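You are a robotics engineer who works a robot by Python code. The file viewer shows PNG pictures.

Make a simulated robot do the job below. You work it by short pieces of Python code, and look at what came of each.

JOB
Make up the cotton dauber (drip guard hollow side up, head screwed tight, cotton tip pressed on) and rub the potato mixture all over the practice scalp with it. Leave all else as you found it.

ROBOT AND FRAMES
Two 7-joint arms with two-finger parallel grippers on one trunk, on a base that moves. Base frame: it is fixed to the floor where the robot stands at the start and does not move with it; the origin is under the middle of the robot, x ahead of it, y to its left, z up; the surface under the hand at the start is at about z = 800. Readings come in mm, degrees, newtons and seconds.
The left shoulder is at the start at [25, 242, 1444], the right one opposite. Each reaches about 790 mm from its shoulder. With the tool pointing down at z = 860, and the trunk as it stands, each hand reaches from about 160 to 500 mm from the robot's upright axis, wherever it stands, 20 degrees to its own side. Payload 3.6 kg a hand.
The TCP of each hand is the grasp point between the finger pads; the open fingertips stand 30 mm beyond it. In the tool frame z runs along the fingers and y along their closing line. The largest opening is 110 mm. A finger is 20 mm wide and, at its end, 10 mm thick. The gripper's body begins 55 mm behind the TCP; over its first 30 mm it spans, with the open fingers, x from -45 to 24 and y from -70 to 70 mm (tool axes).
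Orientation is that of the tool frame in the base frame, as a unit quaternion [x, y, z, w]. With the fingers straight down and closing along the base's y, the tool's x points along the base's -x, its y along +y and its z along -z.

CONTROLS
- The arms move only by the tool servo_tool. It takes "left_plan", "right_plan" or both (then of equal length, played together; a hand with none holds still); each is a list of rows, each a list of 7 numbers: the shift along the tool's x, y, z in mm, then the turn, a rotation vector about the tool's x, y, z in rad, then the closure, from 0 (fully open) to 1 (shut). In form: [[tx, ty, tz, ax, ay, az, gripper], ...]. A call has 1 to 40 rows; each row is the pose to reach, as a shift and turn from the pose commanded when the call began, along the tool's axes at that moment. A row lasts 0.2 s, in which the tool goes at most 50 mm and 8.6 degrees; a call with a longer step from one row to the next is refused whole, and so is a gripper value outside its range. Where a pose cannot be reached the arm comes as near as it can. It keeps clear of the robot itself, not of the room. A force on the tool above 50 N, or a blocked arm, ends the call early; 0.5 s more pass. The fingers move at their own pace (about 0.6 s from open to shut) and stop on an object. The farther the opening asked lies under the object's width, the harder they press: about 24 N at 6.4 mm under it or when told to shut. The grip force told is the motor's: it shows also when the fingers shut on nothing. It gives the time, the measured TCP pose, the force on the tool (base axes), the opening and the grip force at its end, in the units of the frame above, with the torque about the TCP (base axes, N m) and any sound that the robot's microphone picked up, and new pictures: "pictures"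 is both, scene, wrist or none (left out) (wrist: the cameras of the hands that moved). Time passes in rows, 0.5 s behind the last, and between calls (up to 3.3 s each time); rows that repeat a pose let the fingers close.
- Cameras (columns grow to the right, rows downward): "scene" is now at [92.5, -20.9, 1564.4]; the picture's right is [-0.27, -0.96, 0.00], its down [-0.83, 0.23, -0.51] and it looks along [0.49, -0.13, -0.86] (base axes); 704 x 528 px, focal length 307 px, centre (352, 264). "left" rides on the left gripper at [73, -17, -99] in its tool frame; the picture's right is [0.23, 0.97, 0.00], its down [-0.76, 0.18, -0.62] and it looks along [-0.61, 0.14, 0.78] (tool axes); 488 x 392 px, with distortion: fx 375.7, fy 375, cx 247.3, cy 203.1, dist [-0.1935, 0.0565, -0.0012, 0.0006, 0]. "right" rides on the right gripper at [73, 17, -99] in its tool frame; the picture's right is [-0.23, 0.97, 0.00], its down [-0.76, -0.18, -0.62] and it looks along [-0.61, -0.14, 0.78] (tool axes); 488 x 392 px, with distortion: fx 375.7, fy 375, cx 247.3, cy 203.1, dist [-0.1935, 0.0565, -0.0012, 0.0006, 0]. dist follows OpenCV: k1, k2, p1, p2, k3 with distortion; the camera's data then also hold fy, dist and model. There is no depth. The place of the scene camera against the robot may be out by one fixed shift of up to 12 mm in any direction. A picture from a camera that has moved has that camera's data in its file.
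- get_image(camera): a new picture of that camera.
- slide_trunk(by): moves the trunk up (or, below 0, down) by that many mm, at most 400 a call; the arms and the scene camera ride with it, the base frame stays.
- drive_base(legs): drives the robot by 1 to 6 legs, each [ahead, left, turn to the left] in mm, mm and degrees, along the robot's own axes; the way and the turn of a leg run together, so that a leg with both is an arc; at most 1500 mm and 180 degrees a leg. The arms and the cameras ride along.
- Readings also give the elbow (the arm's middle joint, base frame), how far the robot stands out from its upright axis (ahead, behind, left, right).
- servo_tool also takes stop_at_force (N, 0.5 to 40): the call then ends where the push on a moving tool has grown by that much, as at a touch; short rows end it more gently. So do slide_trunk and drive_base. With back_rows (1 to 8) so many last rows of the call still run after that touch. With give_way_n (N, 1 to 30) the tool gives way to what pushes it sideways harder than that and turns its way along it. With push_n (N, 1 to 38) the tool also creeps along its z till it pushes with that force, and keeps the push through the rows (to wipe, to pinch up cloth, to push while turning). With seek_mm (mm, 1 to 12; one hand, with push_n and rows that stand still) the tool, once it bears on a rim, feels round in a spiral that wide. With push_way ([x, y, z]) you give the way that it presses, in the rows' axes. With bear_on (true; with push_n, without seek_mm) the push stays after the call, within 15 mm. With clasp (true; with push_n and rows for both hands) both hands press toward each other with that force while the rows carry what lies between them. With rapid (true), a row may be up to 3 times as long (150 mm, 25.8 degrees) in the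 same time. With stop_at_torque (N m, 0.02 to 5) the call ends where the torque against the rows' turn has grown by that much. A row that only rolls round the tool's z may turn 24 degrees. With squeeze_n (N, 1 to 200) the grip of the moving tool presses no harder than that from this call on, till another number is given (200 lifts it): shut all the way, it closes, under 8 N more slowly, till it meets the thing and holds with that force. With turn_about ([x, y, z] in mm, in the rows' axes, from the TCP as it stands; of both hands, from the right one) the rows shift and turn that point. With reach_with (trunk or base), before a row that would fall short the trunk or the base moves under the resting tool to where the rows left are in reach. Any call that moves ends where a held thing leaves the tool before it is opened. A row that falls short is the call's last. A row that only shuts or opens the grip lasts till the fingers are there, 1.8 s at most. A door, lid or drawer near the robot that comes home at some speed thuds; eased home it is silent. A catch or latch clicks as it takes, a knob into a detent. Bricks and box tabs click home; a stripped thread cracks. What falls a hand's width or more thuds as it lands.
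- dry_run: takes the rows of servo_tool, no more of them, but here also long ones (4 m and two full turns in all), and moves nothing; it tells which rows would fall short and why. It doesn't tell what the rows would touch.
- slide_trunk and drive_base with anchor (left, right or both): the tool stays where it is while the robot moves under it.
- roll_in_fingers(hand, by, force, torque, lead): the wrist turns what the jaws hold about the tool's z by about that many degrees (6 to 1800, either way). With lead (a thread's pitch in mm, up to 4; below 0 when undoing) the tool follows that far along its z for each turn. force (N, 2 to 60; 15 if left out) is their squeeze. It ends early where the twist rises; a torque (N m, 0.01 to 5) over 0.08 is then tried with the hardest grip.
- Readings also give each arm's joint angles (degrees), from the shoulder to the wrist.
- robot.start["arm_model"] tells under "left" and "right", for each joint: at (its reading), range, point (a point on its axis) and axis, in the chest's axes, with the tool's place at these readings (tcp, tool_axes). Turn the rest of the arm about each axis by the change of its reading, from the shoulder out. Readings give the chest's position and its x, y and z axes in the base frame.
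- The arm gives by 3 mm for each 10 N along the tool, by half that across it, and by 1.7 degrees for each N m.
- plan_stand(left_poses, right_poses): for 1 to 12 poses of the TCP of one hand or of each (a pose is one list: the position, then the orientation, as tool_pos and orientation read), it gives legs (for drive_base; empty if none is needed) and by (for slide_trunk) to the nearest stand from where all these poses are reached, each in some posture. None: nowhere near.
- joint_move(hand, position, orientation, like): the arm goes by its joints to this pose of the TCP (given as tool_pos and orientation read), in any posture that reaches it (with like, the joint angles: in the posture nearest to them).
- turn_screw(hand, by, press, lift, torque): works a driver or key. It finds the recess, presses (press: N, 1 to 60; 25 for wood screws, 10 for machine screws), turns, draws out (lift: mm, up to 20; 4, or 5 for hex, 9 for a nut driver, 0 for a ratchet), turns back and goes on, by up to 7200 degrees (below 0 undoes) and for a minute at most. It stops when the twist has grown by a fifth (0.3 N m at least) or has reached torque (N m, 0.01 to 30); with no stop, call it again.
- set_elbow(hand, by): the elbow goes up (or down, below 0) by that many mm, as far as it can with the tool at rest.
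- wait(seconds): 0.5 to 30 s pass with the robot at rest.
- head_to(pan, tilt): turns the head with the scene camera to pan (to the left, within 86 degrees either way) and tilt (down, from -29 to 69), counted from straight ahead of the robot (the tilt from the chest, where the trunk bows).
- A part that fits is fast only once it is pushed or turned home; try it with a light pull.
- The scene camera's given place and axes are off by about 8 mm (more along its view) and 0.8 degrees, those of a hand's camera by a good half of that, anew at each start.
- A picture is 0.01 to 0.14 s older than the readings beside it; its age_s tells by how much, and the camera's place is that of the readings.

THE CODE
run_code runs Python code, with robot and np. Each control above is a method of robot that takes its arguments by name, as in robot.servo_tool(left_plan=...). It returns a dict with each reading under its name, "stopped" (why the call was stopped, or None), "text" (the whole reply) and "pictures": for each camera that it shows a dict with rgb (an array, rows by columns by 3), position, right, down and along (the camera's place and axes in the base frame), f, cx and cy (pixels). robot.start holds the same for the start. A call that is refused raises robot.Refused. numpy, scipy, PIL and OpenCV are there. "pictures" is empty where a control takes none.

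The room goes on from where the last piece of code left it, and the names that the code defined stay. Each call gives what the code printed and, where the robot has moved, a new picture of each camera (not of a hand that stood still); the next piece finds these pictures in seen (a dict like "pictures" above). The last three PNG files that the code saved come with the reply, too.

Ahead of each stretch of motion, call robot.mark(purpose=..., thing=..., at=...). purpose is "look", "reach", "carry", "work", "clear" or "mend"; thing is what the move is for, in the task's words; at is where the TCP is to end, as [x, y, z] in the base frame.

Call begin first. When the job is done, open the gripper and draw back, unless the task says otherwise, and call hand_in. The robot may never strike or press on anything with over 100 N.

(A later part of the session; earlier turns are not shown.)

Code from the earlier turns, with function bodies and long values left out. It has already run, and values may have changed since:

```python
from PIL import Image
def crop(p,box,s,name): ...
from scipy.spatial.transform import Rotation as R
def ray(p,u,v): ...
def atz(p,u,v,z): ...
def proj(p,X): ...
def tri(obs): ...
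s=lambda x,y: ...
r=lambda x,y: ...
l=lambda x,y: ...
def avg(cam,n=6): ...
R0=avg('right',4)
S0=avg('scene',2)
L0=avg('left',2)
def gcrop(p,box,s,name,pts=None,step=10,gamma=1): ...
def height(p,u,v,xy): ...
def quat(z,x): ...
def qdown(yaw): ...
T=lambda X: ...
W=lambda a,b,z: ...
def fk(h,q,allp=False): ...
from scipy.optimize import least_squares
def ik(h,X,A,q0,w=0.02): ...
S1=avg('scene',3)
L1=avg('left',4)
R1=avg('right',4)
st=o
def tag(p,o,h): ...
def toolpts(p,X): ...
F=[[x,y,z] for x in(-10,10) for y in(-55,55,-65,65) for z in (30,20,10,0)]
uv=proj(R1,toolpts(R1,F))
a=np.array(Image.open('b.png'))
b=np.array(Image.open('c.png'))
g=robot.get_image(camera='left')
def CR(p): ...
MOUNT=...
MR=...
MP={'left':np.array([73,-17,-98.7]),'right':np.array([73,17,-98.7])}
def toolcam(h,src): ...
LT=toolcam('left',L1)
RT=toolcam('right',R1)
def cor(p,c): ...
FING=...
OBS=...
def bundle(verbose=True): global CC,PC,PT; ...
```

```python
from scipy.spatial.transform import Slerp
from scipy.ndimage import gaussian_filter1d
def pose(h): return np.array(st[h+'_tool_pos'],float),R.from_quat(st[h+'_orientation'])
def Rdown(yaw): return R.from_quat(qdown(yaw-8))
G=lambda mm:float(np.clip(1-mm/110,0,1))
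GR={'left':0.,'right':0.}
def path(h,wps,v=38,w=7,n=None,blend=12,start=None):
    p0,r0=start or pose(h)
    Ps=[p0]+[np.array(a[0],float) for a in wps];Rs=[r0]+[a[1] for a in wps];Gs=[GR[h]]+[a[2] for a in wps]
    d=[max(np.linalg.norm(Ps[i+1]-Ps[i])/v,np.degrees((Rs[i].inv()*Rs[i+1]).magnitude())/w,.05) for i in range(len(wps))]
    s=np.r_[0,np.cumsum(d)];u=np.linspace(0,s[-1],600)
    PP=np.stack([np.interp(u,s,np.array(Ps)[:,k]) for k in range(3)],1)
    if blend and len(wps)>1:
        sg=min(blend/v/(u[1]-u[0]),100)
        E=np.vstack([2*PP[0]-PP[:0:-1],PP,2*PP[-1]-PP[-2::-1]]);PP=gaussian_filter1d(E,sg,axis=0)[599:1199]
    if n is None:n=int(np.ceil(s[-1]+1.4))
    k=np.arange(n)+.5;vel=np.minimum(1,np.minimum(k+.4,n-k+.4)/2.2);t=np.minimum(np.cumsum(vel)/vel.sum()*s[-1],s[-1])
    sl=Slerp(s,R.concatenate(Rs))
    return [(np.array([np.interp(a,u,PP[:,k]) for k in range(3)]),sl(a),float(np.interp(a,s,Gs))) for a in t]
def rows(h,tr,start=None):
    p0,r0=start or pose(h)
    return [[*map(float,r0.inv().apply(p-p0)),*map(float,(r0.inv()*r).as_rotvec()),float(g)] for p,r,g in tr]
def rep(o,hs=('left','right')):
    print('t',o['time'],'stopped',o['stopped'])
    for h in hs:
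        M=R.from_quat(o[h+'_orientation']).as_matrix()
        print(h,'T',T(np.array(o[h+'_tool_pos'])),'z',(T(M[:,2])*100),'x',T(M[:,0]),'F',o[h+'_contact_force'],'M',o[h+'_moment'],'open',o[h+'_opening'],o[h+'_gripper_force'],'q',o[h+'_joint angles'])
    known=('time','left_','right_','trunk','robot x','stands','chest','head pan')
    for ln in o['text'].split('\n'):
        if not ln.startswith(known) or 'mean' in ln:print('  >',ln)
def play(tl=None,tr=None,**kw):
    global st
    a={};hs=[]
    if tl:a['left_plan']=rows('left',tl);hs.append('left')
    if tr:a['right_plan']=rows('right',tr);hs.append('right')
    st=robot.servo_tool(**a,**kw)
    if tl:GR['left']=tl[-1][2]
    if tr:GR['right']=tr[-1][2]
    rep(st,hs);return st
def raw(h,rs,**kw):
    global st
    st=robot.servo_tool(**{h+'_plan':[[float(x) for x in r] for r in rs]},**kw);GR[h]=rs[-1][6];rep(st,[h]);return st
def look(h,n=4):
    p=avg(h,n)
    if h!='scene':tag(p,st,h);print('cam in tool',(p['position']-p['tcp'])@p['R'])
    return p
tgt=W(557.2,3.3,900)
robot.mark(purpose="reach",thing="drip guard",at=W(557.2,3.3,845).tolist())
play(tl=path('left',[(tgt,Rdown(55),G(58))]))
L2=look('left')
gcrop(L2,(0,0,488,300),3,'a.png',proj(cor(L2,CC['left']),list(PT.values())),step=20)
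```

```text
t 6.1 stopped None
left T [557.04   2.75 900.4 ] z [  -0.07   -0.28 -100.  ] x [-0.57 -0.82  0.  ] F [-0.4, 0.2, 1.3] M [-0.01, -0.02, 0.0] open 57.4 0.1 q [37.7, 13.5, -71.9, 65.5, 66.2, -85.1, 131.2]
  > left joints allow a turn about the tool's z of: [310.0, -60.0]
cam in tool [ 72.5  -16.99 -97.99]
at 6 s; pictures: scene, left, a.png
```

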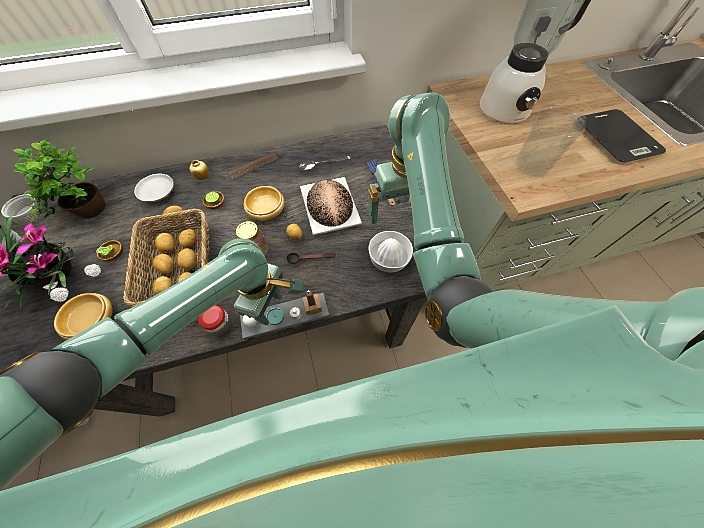

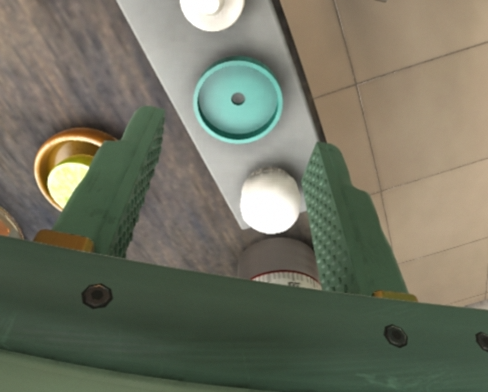

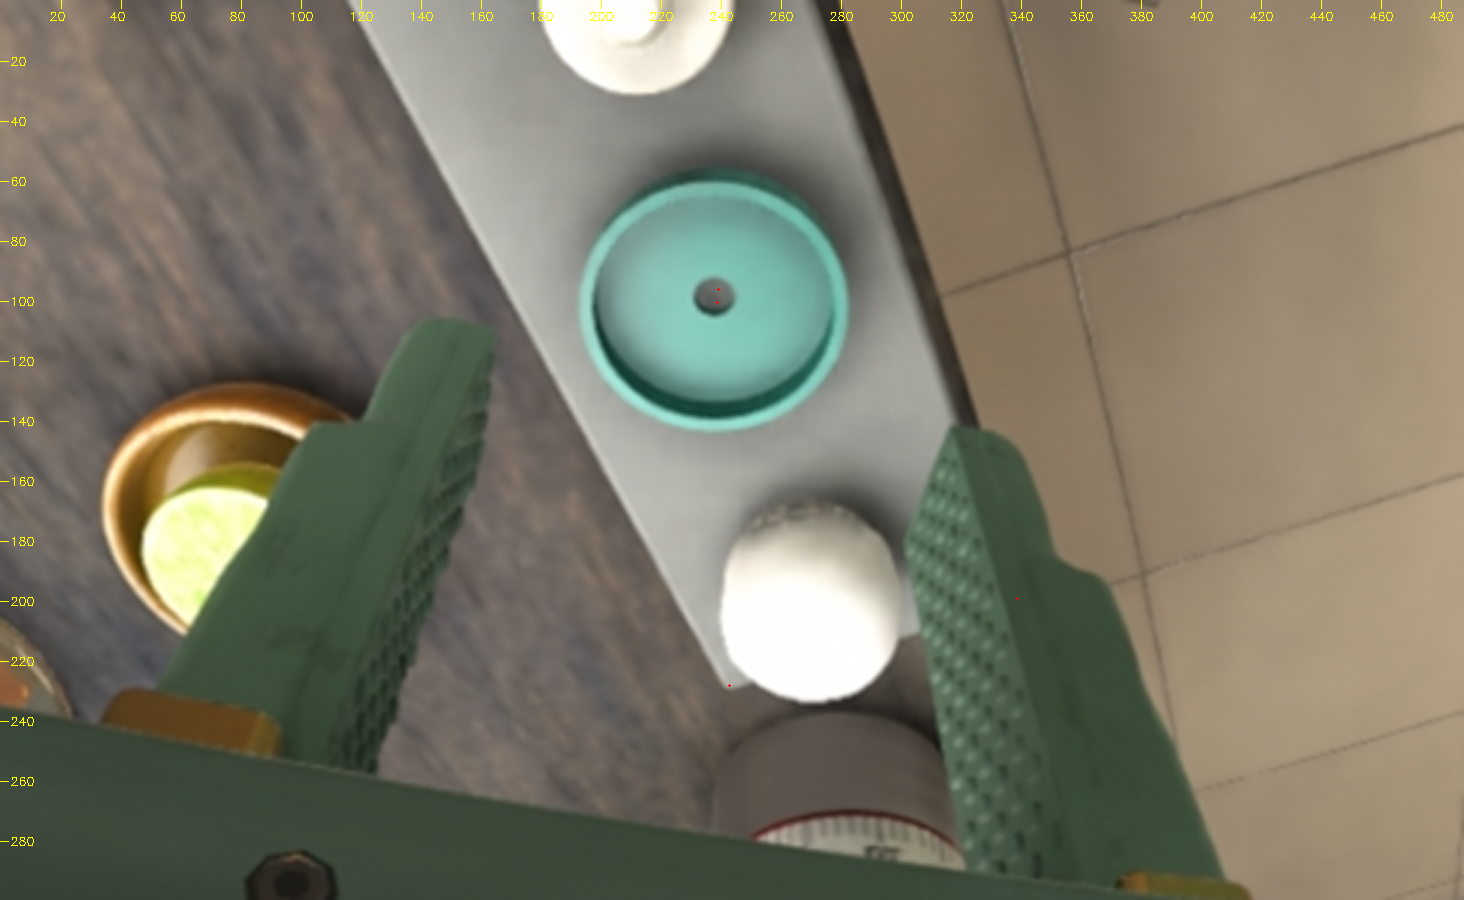

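```python
from scipy.ndimage import map_coordinates
def circ(c,r,a=None):
    a=np.linspace(0,2*np.pi,48,endpoint=False) if a is None else a
    return np.array(c)+r*np.stack([np.cos(a),np.sin(a),0*a],1)
def edges(img,uv,nrm,half=3,sign=0):
    t=np.arange(-half,half+.01,.1);out=[];wt=[]
    for q,n in zip(uv,nrm):
        pp=q+t[:,None]*n
        pr=np.stack([map_coordinates(img[...,k],[pp[:,1],pp[:,0]],order=1,mode='nearest') for k in range(img.shape[2])],1)
        d=gaussian_filter1d(pr,6,axis=0,order=1,mode='nearest')*10
        m=np.linalg.norm(d,axis=1) if sign==0 else sign*d.sum(1)
        i=np.argmax(m);out.append(pp[i]);wt.append(m[i] if 1<i<len(t)-2 and 1<pp[i][0]<img.shape[1]-2 and 1<pp[i][1]<img.shape[0]-2 else 0)
    return np.array(out),np.array(wt)
def fitcirc(p,c,r,img=None,half=3,sign=0,a=None,mask=None):
    img=p['rgb'].astype(float) if img is None else img;c=np.array(c,float)
    for it in range(3):
        uv=proj(p,circ(c,r,a));n=proj(p,circ(c,r+.5,a))-uv;n/=np.linalg.norm(n,axis=1)[:,None]
        e,w=edges(img,uv,n,half if it==0 else 2,sign);ok=w>3
        if mask is not None:ok&=mask(e)
        X=np.array([atz(p,*q,c[2]) for q in e[ok]])
        o=least_squares(lambda x:np.linalg.norm(X[:,:2]-x[:2],axis=1)-x[2],[c[0],c[1],r],loss='cauchy',f_scale=.2)
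        c[:2]=o.x[:2];r=o.x[2]
    return c,round(r,2),np.median(np.abs(o.fun)).round(2),int(ok.sum())
for k,(h,p) in enumerate((('right',R0),('left',L1),('left',L2))):
    q=cor(p,CC[h])
    a=fitcirc(q,PT['gr'],22.5,sign=-1);b=fitcirc(q,PT['g'],3.5,sign=1)
    print(a,proj(q,a[0]),b,proj(q,b[0]))
    d=dict(gr=tuple(proj(q,a[0])[0]),g=tuple(proj(q,b[0])[0]))
    if k<2:OBS[k+1][3].update(d)
    else:OBS.append(('left',L2,1,dict(d,tFL=(241.8,229.3))))
FING['left']+=[((10,-28.7,30),(164.7,109.3)),((10,28.7,30),(317.5,141)),((-10,28.7,30),(301,180))]
bundle()
gcrop(L2,(170,40,330,245),6,'a.png',proj(cor(L2,CC['left']),np.vstack([circ(PT['gr'],22.5),circ([*PT['gr'][:2],PT['tFL'][2]],22.5)])),gamma=1.5)
```

```text
(array([553.66, -74.38, 823.9 ]), np.float64(22.58), np.float64(0.14), 48) [[428.07  88.86]] (array([552.62, -75.07, 818.61]), np.float64(3.2), np.float64(0.01), 48) [[425.39  86.01]]
(array([552.62, -73.93, 823.9 ]), np.float64(22.21), np.float64(0.09), 48) [[242.18  91.28]] (array([551.91, -73.93, 818.61]), np.float64(3.39), np.float64(0.09), 48) [[242.29  88.56]]
(array([553.88, -72.83, 823.9 ]), np.float64(22.05), np.float64(0.05), 48) [[237.39 104.  ]] (array([553.56, -73.41, 818.61]), np.float64(3.44), np.float64(0.04), 48) [[237.57  98.57]]
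left fing [-0.03 -0.02  0.39 -0.45 -0.49 -0.4   0.79  0.11  0.15  0.03 -1.    0.09
  0.05  0.51]
right fing [-0.19  0.19 -0.11 -0.1  -0.28 -0.39  0.64  0.42]
left 0 rms 0.16 worst tFL 0.27 [ 0.13 -0.16  0.05  0.03  0.03  0.  ]
right 0 rms 0.21 worst ht 0.43 [ 0.03 -0.07  0.26 -0.01 -0.    0.01]
left 1 rms 0.18 worst ht 0.4 [-0.12  0.51 -0.23 -0.04 -0.03 -0.01]
right 1 rms 0.04 worst sFR 0.06 [-0.   -0.07  0.    0.01  0.   -0.  ]
scene 0 rms 0.18 worst tNL 0.32 [ 0.06 -0.01  0.02  0.    0.02  0.01]
scene 1 rms 0.19 worst bNL 0.54 [-0.06  0.02 -0.01 -0.   -0.02 -0.01]
left 1 rms 0.05 worst g 0.08 [ 0.11 -0.09 -0.05  0.01  0.01  0.  ]
{'left': array([ 3.63,  0.22,  0.81, -0.16,  0.12, -0.06]), 'right': array([ 0.86, -2.92,  0.03,  0.05, -0.17, -0.06]), 'scene': array([ 0.79, 12.87,  1.55, -0.32,  0.31,  0.5 ])} [[ 0.24 -0.65 -0.02]
 [-0.    0.    0.  ]] [-0.3   0.86 -0.1  -0.03]
b0NL [ 524.29 -148.21  814.99] [539.81 -73.8  814.99]
b0NR [ 518.97 -187.24  814.94] [ 539.98 -113.19  814.94]
bNL [ 524.19 -148.03  844.31] [539.69 -73.64 844.31]
bNR [ 518.88 -187.31  844.27] [ 539.9  -113.27  844.27]
g [553.12 -73.83 819.73] [558.01   3.87 819.73]
gr [553.11 -73.85 826.66] [558.     3.85 826.66]
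head [ 535.78 -123.13  839.12] [547.7  -47.37 839.12]
ht [ 540.83 -170.48  899.82] [559.29 -93.55 899.82]
sFR [ 939.07 -430.02  812.11] [ 989.78 -295.15  812.11]
sNL [ 759.79 -249.37  812.11] [ 787.1  -141.2   812.11]
sNR [ 739.14 -401.31  812.1 ] [ 787.8  -294.53  812.1 ]
stud [ 540.74 -170.32  912.69] [559.18 -93.41 912.69]
tFL [598.42   7.99 814.95] [591.49  91.2  814.95]
tFR [ 568.56 -208.98  814.87] [ 592.11 -127.82  814.87]
tNL [534.07  16.79 814.9 ] [526.53  90.96 814.9 ]
tNR [ 504.44 -200.35  814.86] [ 527.42 -128.19  814.86]
at 6 s; pictures: a.png
```

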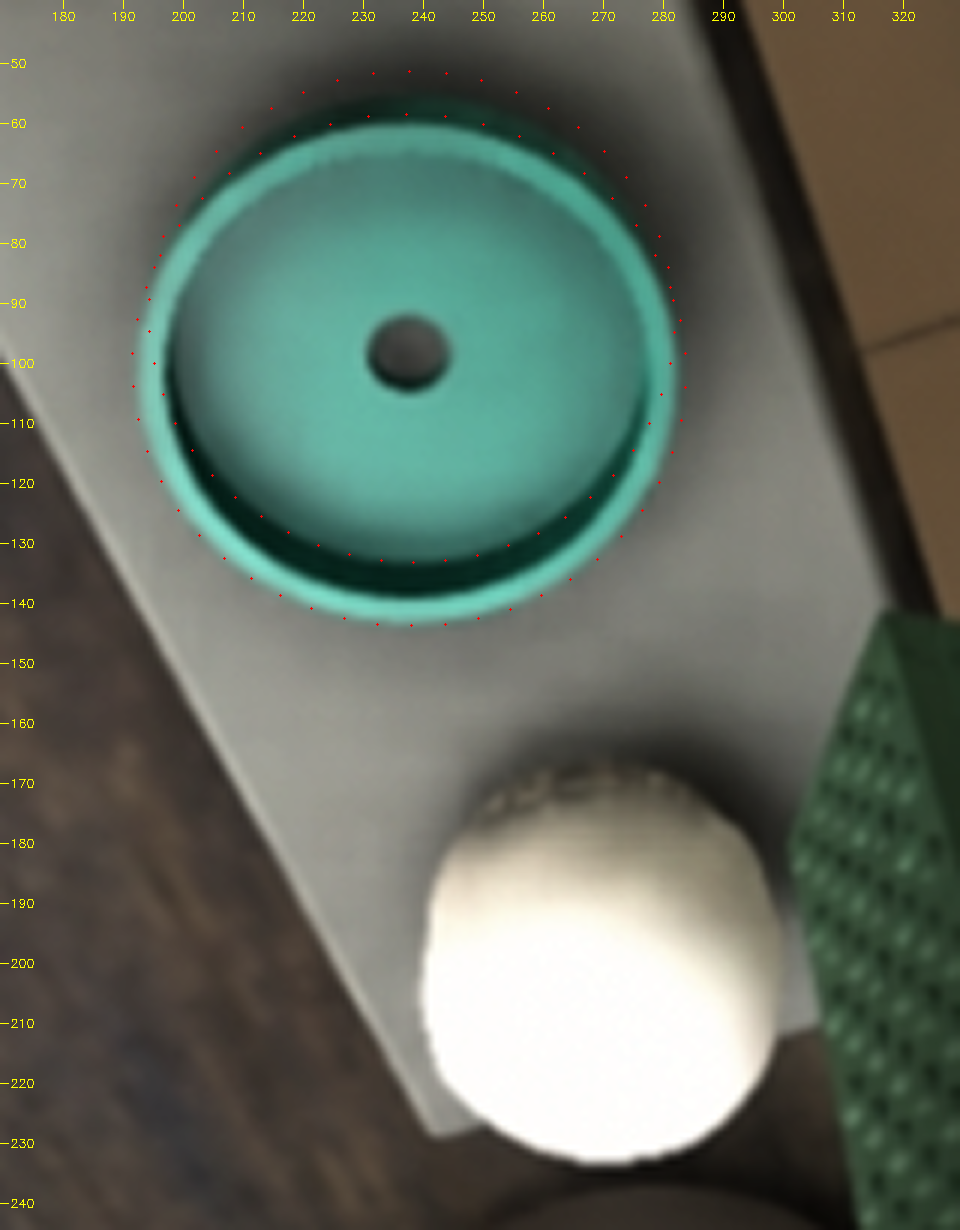

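```python
gp=W(558.0,3.9,847.5)
play(tl=path('left',[(gp,Rdown(55),G(58))],v=15),stop_at_force=5)
if not st['stopped']:
    raw('left',[[0,0,0,0,0,0,1]],squeeze_n=16)
L3=look('left')
q=cor(L3,CC['left'])
print(fitcirc(q,PT['g'],3.4,sign=1,half=5),PT['g'])
gcrop(L3,(120,40,380,240),5,'a.png',proj(q,np.vstack([circ(PT['gr'],22),circ(PT['g'],3.4)])),gamma=1)
```

```text
t 8.7 stopped None
left T [559.67   3.42 847.8 ] z [   0.    0. -100.] x [-0.57 -0.82 -0.  ] F [0.1, -0.3, -0.1] M [0.02, 0.0, 0.03] open 57.4 0.1 q [36.5, 6.6, -72.2, 47.5, 61.8, -72.2, 119.8]
  > left joints allow a turn about the tool's z of: [290.0, -60.0]
t 9.8 stopped None
left T [559.77   3.44 847.8 ] z [  -0.17   -0.1  -100.  ] x [-0.57 -0.82  0.  ] F [-0.1, 0.3, 2.4] M [-0.02, 0.01, 0.02] open 41.9 14.6 q [36.5, 6.5, -72.1, 47.3, 61.9, -72.2, 119.7]
  > left_mean force: [-0.22, 0.01, 0.56]
  > right_mean force: [0.09, 0.12, -0.17]
  > left joints allow a turn about the tool's z of: [290.0, -60.0]
cam in tool [ 72.66 -15.53 -98.88]
(array([553.14, -74.28, 819.73]), np.float64(3.46), np.float64(0.0), 48) [553.12 -73.83 819.73]
at 10 s; pictures: scene, left, a.png
```

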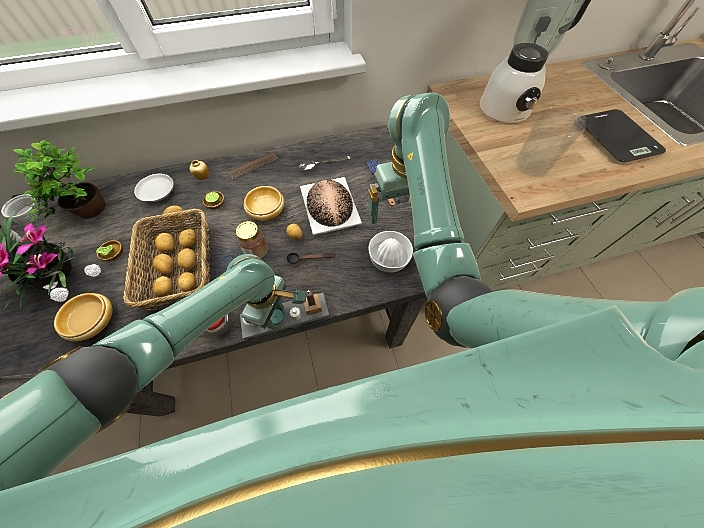

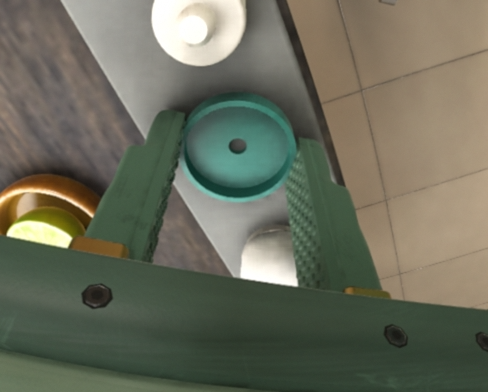

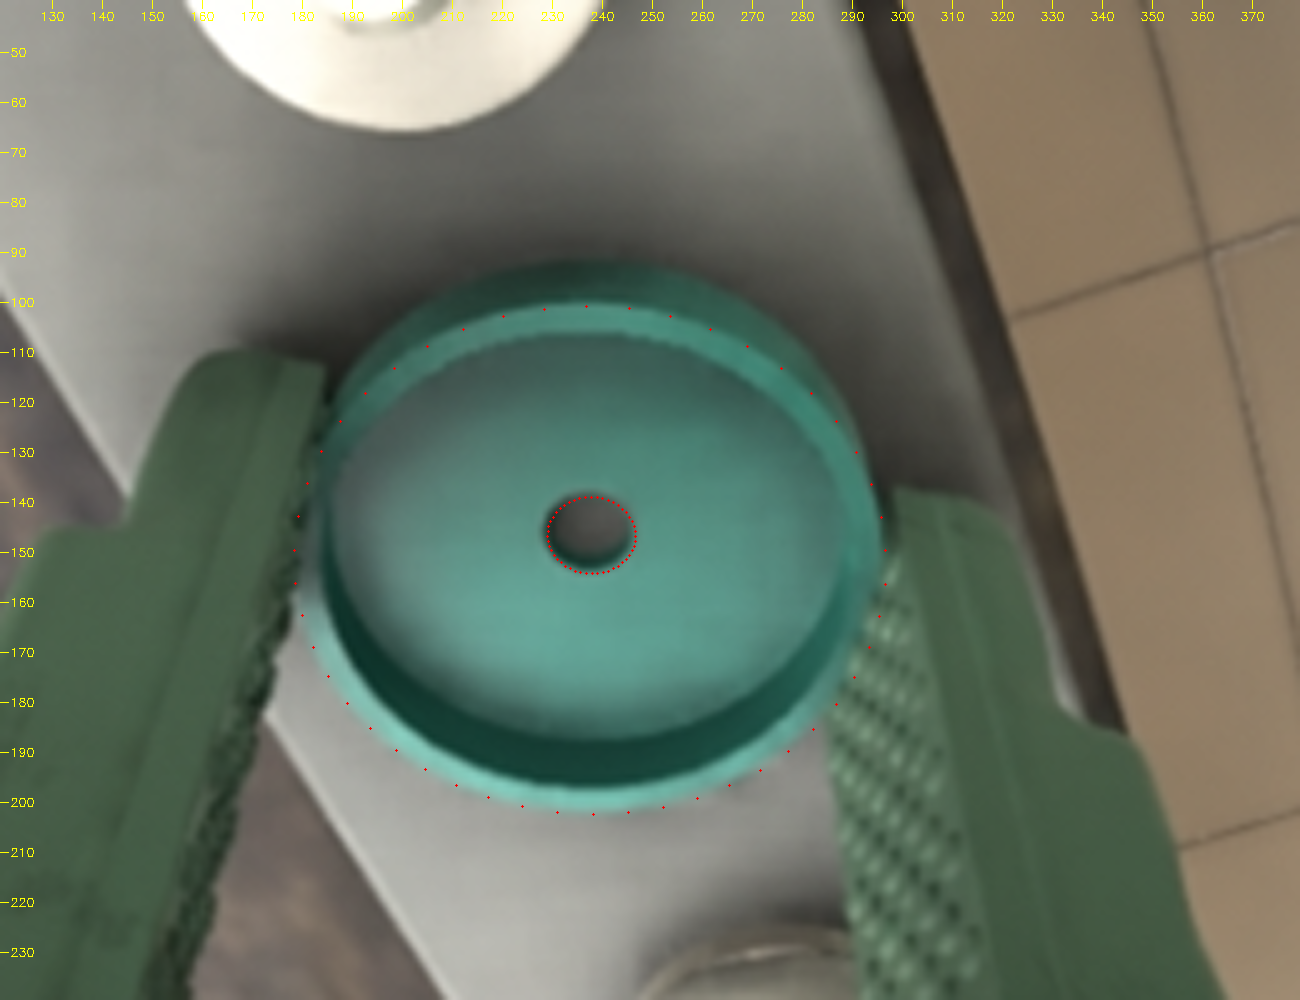

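```python
def campose(h,p):
    Rm=R.from_matrix(CR(p)@MR[h].T); return np.array(p['position'])-Rm.apply(MP[h]),Rm
def pose(h): return campose(h,robot.get_image(camera=h)['pictures'][h])
def intool(h,p,X):
    a,b=campose(h,p);return b.inv().apply(np.array(X)-a)
hole=fitcirc(q,PT['g'],3.4,sign=1,half=5)[0]; hole_t=intool('left',L3,hole);print('hole in tool',hole_t,proj(q,hole))
hd=fitcirc(q,PT['head'],13,sign=-1,half=5);print(hd,PT['head'])
OBS.append(('left',L3,1,dict(head=tuple(proj(q,hd[0])[0]))))
for k,(h,p) in enumerate((('right',R0),('left',L1))):
    qq=cor(p,CC[h]);a=fitcirc(qq,PT['head'],13,sign=-1);print(a);OBS[k+1][3]['head']=tuple(proj(qq,a[0])[0])
robot.mark(purpose="carry",thing="drip guard",at=W(559.2,-93.4,932).tolist())
play(tl=path('left',[(W(560,2,915),Rdown(55),1),(W(566,-25,958),Rdown(55),1),(W(570,-66,958),Rdown(55),1)],v=32))
L4=look('left');q=cor(L4,CC['left'])
gcrop(L4,(120,10,380,220),5,'a.png',proj(q,np.vstack([circ(PT['stud'],2.8),PT['ht'],PT['bNL'],PT['bNR']])),gamma=1)
```

```text
hole in tool [ 1.26 -0.17 28.26] [[237.22 145.88]]
(array([ 536.36, -123.37,  839.12]), np.float64(12.8), np.float64(0.04), 31) [ 535.78 -123.13  839.12]
(array([ 536.21, -123.85,  839.12]), np.float64(12.88), np.float64(0.05), 48)
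(array([ 535.34, -122.92,  839.12]), np.float64(12.94), np.float64(0.09), 48)
t 11.6 stopped None
left T [570.54 -68.16 957.7 ] z [  0.64   0.86 -99.99] x [-0.57 -0.82 -0.01] F [0.5, 0.2, -0.1] M [-0.01, -0.01, 0.02] open 41.9 14.0 q [42.4, 5.2, -71.1, 66.1, 70.2, -96.9, 141.1]
  > left joints allow a turn about the tool's z of: [310.0, -30.0]
cam in tool [ 73.58 -15.71 -98.09]
at 12 s; pictures: scene, left, a.png
```

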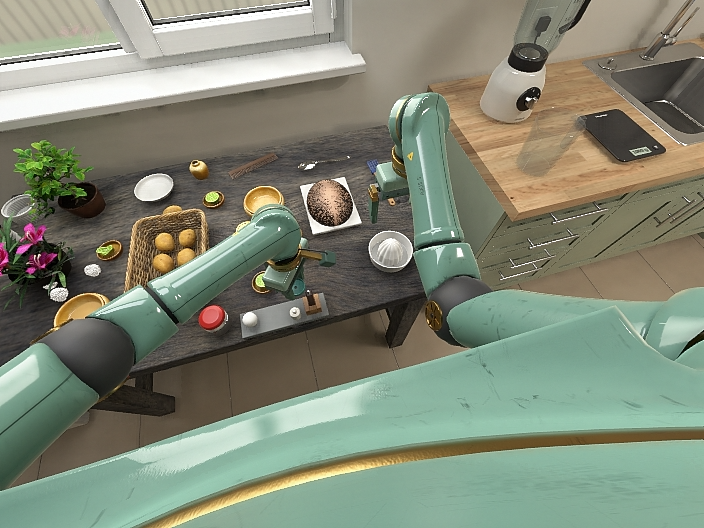

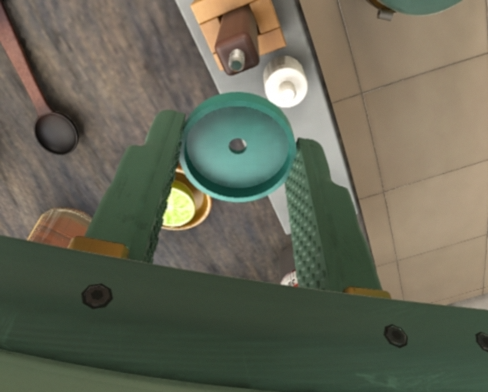

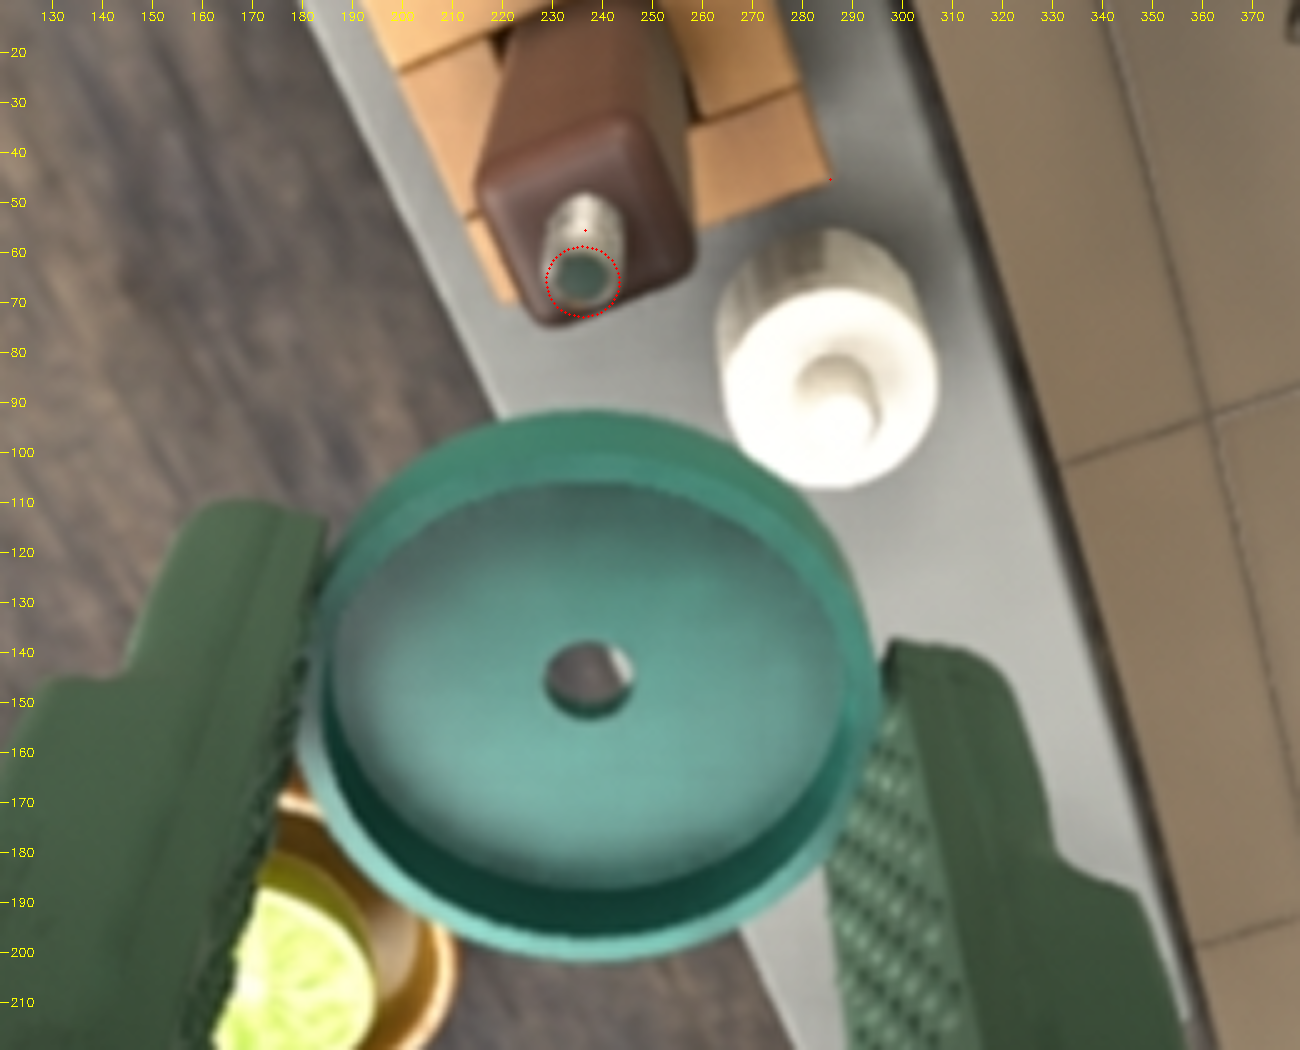

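```python
hd=fitcirc(q,PT['head'],12.9,sign=-1);print(hd)
OBS.append(('left',L4,1,dict(head=tuple(proj(q,hd[0])[0]),stud=(236,65),bNL=(286,45.3),tFL=(288,235))))
OBS[-1][3].pop('tFL')
bundle(False);print(CC,{k:T(PT[k]) for k in('stud','ht','head','g','tFL')})
q3=cor(L3,CC['left']);hole_t=intool('left',L3,atz(q3,237.22,145.88,PT['g'][2]));print(hole_t)
def show(h):
    a,b=pose(h);M=b.as_matrix();print(h,'pose',T(a),'z',T(M[:,2])*57.3,'x',T(M[:,0]));return a,b
show('left')
Rg=Rdown(55)
over=PT['stud']+[0,0,3.5+4]-Rg.apply(hole_t)
play(tl=path('left',[(over+[0,0,4],Rg,1),(over,Rg,1)],v=14,blend=3))
a,b=show('left');print('hole - stud',a+b.apply(hole_t)-PT['stud'])
```

```text
(array([ 535.99, -123.38,  839.12]), np.float64(12.81), np.float64(0.05), 48)
{'left': array([ 3.73,  0.22,  0.88, -0.15,  0.09, -0.07]), 'right': array([ 0.79, -2.93,  0.09,  0.04, -0.15, -0.05]), 'scene': array([ 0.94, 12.84,  2.02, -0.31,  0.3 ,  0.5 ])} {'stud': array([559.28, -93.58, 912.53]), 'ht': array([559.38, -93.66, 899.78]), 'head': array([548.15, -47.47, 839.09]), 'g': array([558. ,   3.7, 820. ]), 'tFL': array([591.47,  90.94, 815.16])}
[ 1.4  -0.18 27.99]
left pose [569.06 -68.02 956.97] z [  0.2    0.47 -57.3 ] x [-0.58 -0.82 -0.01]
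t 12.8 stopped None
left T [560.73 -91.05 947.8 ] z [   0.38   -0.24 -100.  ] x [-0.57 -0.82 -0.  ] F [0.0, 0.6, 0.0] M [-0.04, 0.01, 0.01] open 41.9 14.1 q [41.6, 1.8, -71.8, 62.9, 68.2, -95.0, 141.3]
  > left joints allow a turn about the tool's z of: [310.0, -30.0]
left pose [559.16 -91.04 948.07] z [  0.14  -0.08 -57.3 ] x [-0.57 -0.82 -0.  ]
hole - stud [-0.52  1.33  7.55]
at 13 s; pictures: scene, left
```

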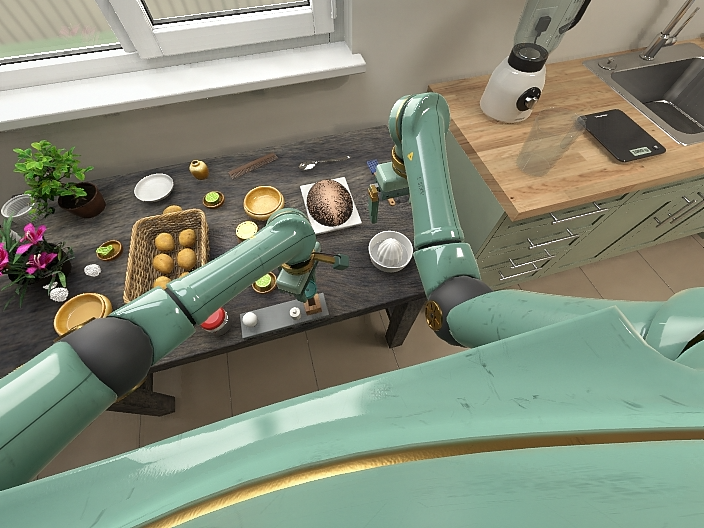

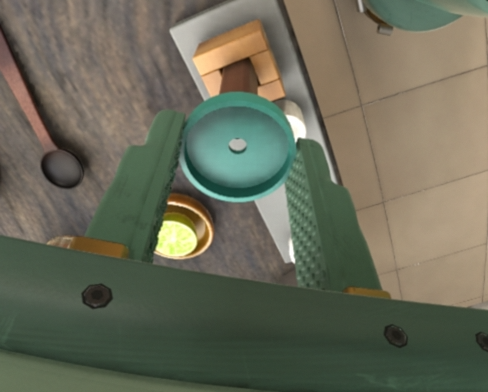

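```python
L5=look('left');q=cor(L5,CC['left'])
gcrop(L5,(160,10,310,165),8,'a.png',proj(q,np.vstack([circ(PT['stud'],2.8),PT['tFR'],PT['bNL'],PT['bNR']])),gamma=1)
print(proj(q,[PT['tFR'],PT['bNL'],PT['bNR'],PT['stud']]))
```

```text
cam in tool [ 73.9  -15.87 -98.95]
[[167.12  29.3 ]
 [283.98  95.43]
 [258.77  29.52]
 [234.86 134.49]]
at 13 s; pictures: a.png
```

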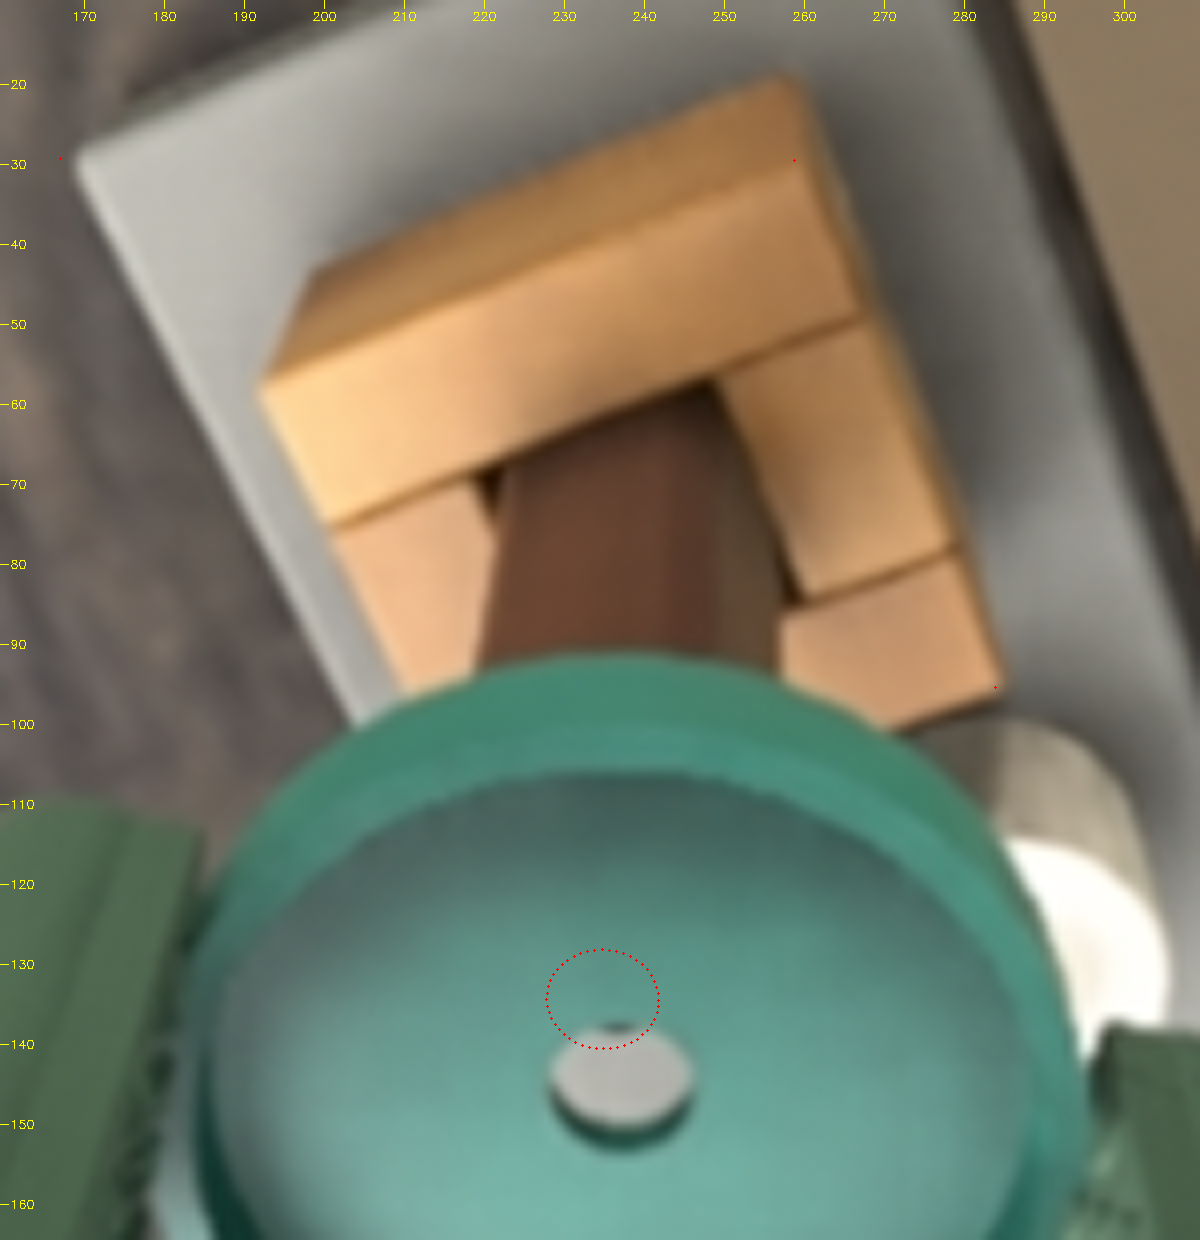

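```python
def meanpose(h,p,o):
    a,b=campose(h,p);return (a+np.array(o[h+'_tool_pos']))/2,R.concatenate([b,R.from_quat(o[h+'_orientation'])]).mean()
def pose(h): return meanpose(h,robot.get_image(camera=h)['pictures'][h],st)
def fuse(h,p):
    if p.get('fused'):return p
    a,b=meanpose(h,p,{h+'_tool_pos':p['tcp'],h+'_orientation':R.from_matrix(p['R']).as_quat()})
    p['position']=a+b.apply(MP[h]);p['right'],p['down'],p['along']=(b.as_matrix()@MR[h]).T;p['tcp']=a;p['R']=b.as_matrix();p['fused']=True;return p
def look(h,n=4):
    p=avg(h,n)
    return p if h=='scene' else fuse(h,tag(p,st,h))
for p in (L0,L1,L2,L3,L4,L5):fuse('left',p)
for p in (R0,R1):fuse('right',p)
OBS.append(('left',L5,1,dict(tFR=(168.6,29.3),bNL=(285,95.8),bNR=(260,29.5),b0NR=(258.5,17.8))))
bundle(False);print(CC,{k:T(PT[k]) for k in('stud','ht','head','g','tFL')},PC[-1])
q3=cor(L3,CC['left']+PC[7]);hole_t=intool('left',cor(L3,PC[7]),atz(q3,237.22,145.88,PT['g'][2]));print(hole_t)
a,b=campose('left',cor(L5,PC[-1]));err=a+b.apply(hole_t)-PT['stud'];print('err',T(err))
d=b.inv().apply([-err[0],-err[1],0])
raw('left',[[d[0],d[1],z,0,0,0,1] for z in (1,2.5,4,5.5,7,9,11,13,14.5,16,17,18,19)],stop_at_force=3)
a,b=show('left');print('hole - stud',T(a+b.apply(hole_t)-PT['stud']))
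L6=look('left');gcrop(L6,(160,60,320,220),7,'a.png')
```

```text
{'left': array([ 3.88,  0.31,  1.31, -0.12,  0.02, -0.05]), 'right': array([ 0.58, -2.92,  0.32,  0.03, -0.07, -0.07]), 'scene': array([ 1.09, 11.43,  3.29, -0.4 ,  0.26,  0.49])} {'stud': array([559.82, -93.52, 912.29]), 'ht': array([559.94, -93.65, 899.43]), 'head': array([548.69, -47.5 , 838.84]), 'g': array([558.34,   3.67, 819.91]), 'tFL': array([591.84,  90.83, 815.1 ])} [-0.11 -0.12 -0.04  0.01 -0.01 -0.01]
[ 1.33 -0.17 28.01]
err [-0.33  1.05  7.58]
t 15.6 stopped stopped in row 12 (left hand): the force on the tool changed by as much as was asked; the commanded pose now lies on the row's line, as far along as the tool got
left T [560.85 -91.94 931.6 ] z [   0.28   -0.07 -100.  ] x [-0.57 -0.82 -0.  ] F [0.2, 0.2, 0.7] M [0.03, 0.02, -0.03] open 41.9 14.5 q [41.1, 0.0, -72.2, 58.3, 66.3, -91.2, 138.3]
  > left joints allow a turn about the tool's z of: [310.0, -40.0]
  > stopped in row 12 (left hand): the force on the tool changed by as much as was asked; the commanded pose now lies on the row's line, as far along as the tool got
left pose [560.86 -92.82 931.38] z [  0.14  -0.06 -57.3 ] x [-0.57 -0.82 -0.  ]
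hole - stud [ 0.48 -0.52 -8.92]
at 16 s; pictures: scene, left, a.png
```

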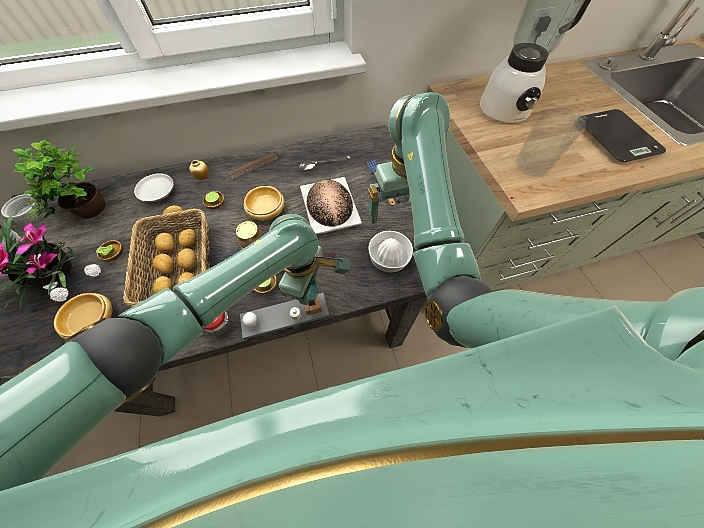

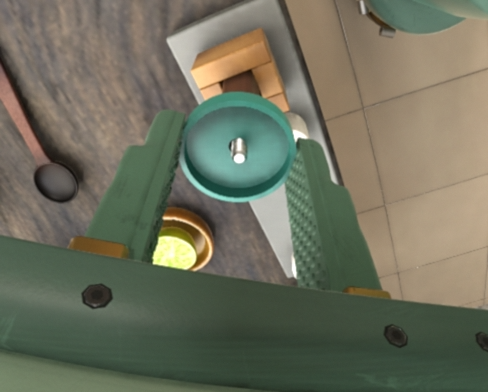

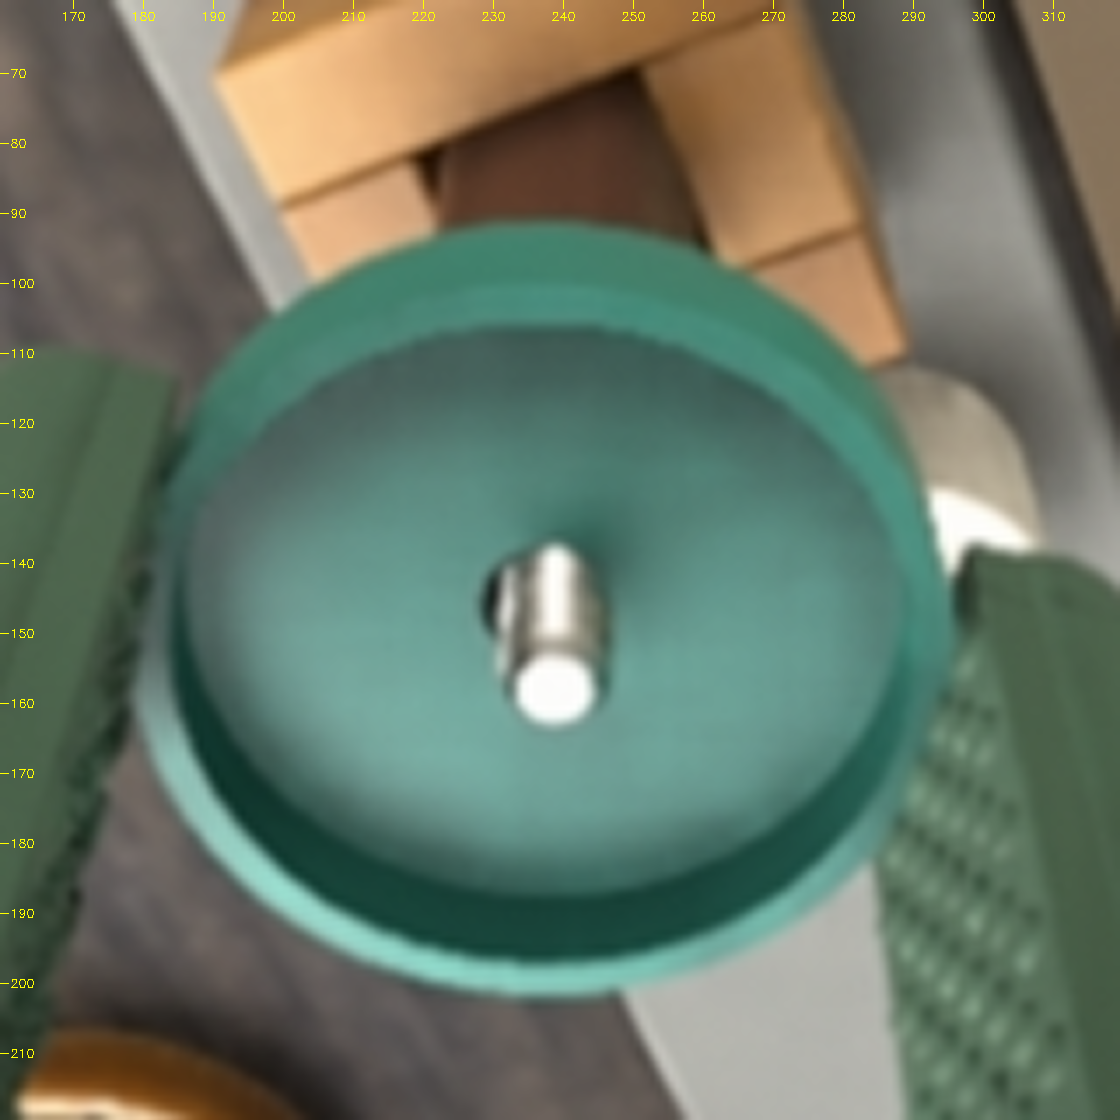

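```python
a,b=pose('left')
robot.mark(purpose="clear",thing="drip guard",at=(a+[0,0,20]).tolist())
raw('left',[[0,0,0,0,0,0,G(54)],[0,0,0,0,0,0,G(54)],[0,0,0,0,0,0,G(54)],[0,0,-6,0,0,0,G(54)],[0,0,-18,0,0,0,G(54)]])
hp=np.array([*PT['head'][:2],858.])
robot.mark(purpose="reach",thing="head",at=hp.tolist())
play(tl=path('left',[(hp+[0,0,94],Rdown(76),G(46)),(hp+[0,0,24],Rdown(90),G(40))],v=22,blend=6))
a,b=show('left');print(a-hp)
L7=look('left');q=cor(L7,CC['left']);hd=fitcirc(q,PT['head'],12.9,sign=-1);print(hd,PT['head'])
gcrop(L7,(160,60,320,220),7,'a.png',proj(q,circ(hd[0],hd[1])),gamma=2)
```

```text
t 17.3 stopped None
left T [560.62 -93.18 950.5 ] z [   0.45    0.04 -100.  ] x [-0.57 -0.82 -0.  ] F [0.5, -1.6, -0.4] M [0.02, 0.01, 0.02] open 54.2 0.1 q [41.6, 1.4, -71.3, 62.9, 68.1, -95.6, 141.4]
  > left joints allow a turn about the tool's z of: [310.0, -30.0]
t 19.4 stopped None
left T [547.28 -48.51 881.6 ] z [ -1.09  -0.65 -99.99] x [ 0.01 -1.    0.01] F [-0.5, -0.3, -0.3] M [-0.04, -0.01, 0.02] open 41.3 0.0 q [34.3, 3.2, -66.5, 55.2, 58.6, -84.0, 163.9]
  > left joints allow a turn about the tool's z of: [340.0, -10.0]
left pose [547.51 -48.98 880.94] z [ -0.57  -0.38 -57.3 ] x [ 0.   -1.    0.01]
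[-1.37 -1.3  22.94]
(array([ 535.98, -124.4 ,  838.84]), np.float64(12.64), np.float64(0.35), 16) [ 536.74 -123.4   838.84]
at 19 s; pictures: scene, left, a.png
```

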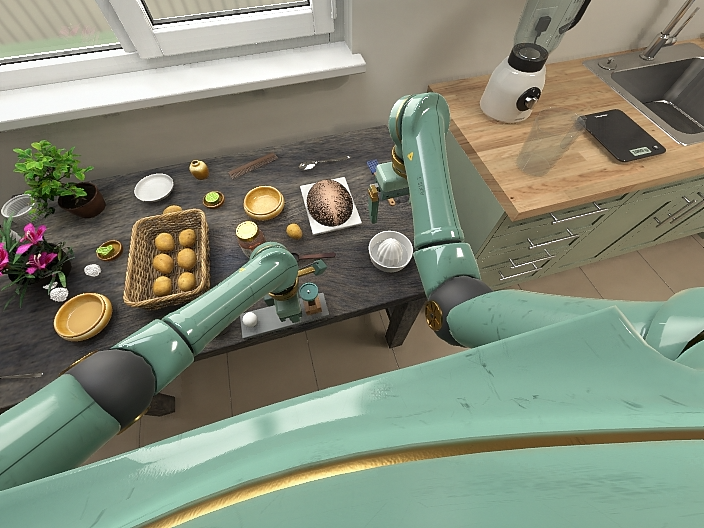

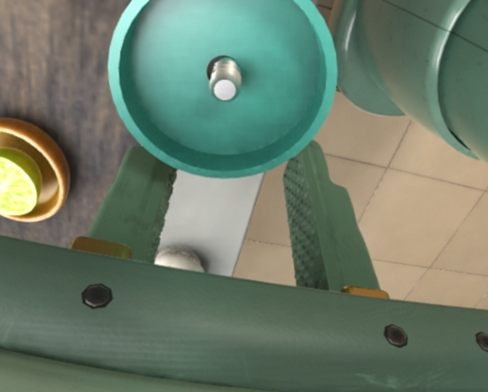

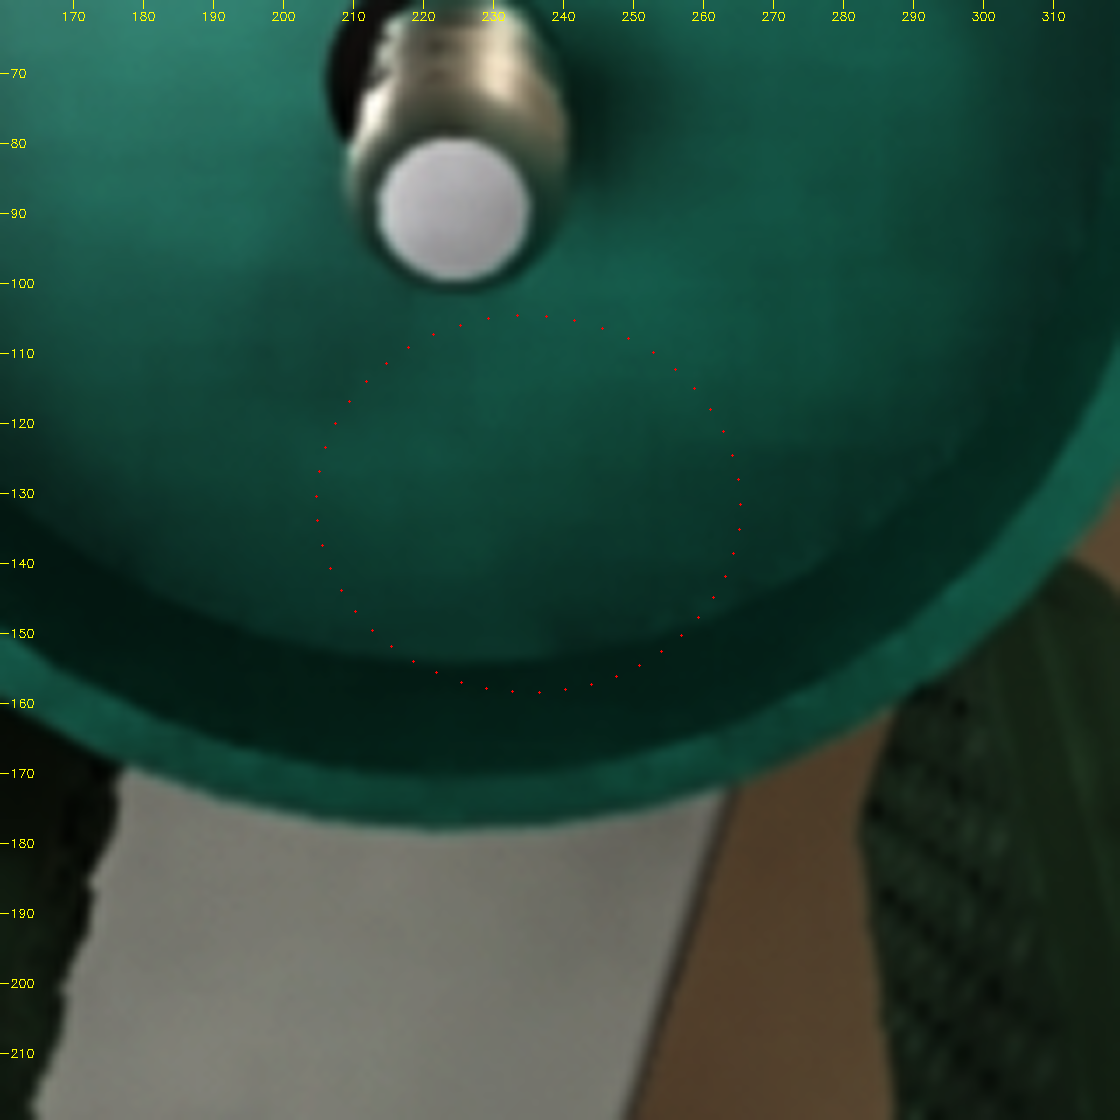

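```python
print('stud pred',proj(q,PT['stud']))
OBS.append(('left',L7,1,dict(stud=(224.4,89.5))))
OBS.append(('left',L6,1,dict(stud=(238.7,158),bNL=(289.5,110.5))))
bundle(False);print(CC,{k:T(PT[k]) for k in('stud','ht','head','g','tFL')},PC[-2:])
hp=np.array([*PT['head'][:2],857.8])
play(tl=path('left',[(hp+[0,0,14],Rdown(90),G(40)),(hp,Rdown(90),G(40))],v=5,blend=2),stop_at_force=3)
a,b=show('left');print(T(a+b.apply([0,0,25])-PT['head']))
```

```text
stud pred [[219.38  95.87]]
{'left': array([ 3.57,  0.56,  1.18, -0.04,  0.12, -0.02]), 'right': array([ 0.56, -2.72,  0.28,  0.1 , -0.06, -0.08]), 'scene': array([ 1.9 , 10.89,  3.  , -0.46,  0.2 ,  0.48])} {'stud': array([559.77, -93.68, 911.74]), 'ht': array([559.88, -93.73, 899.18]), 'head': array([548.58, -47.52, 838.43]), 'g': array([558.29,   3.8 , 819.27]), 'tFL': array([591.75,  91.1 , 814.59])} [[-0.63  0.7   0.13 -0.02 -0.01 -0.01]
 [-0.03 -0.16 -0.18  0.03  0.01 -0.  ]]
t 21.2 stopped None
left T [549.08 -45.53 858.1 ] z [   0.28    0.02 -100.  ] x [ 0.01 -1.   -0.  ] F [0.1, 0.5, -0.7] M [0.01, 0.0, -0.01] open 41.3 0.1 q [34.5, 0.2, -67.2, 46.6, 55.8, -77.1, 159.2]
  > left joints allow a turn about the tool's z of: [340.0, -20.0]
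left pose [549.51 -45.88 857.92] z [  0.15  -0.   -57.3 ] x [ 0. -1.  0.]
[ 0.99  1.64 -5.51]
at 21 s; pictures: scene, left
```

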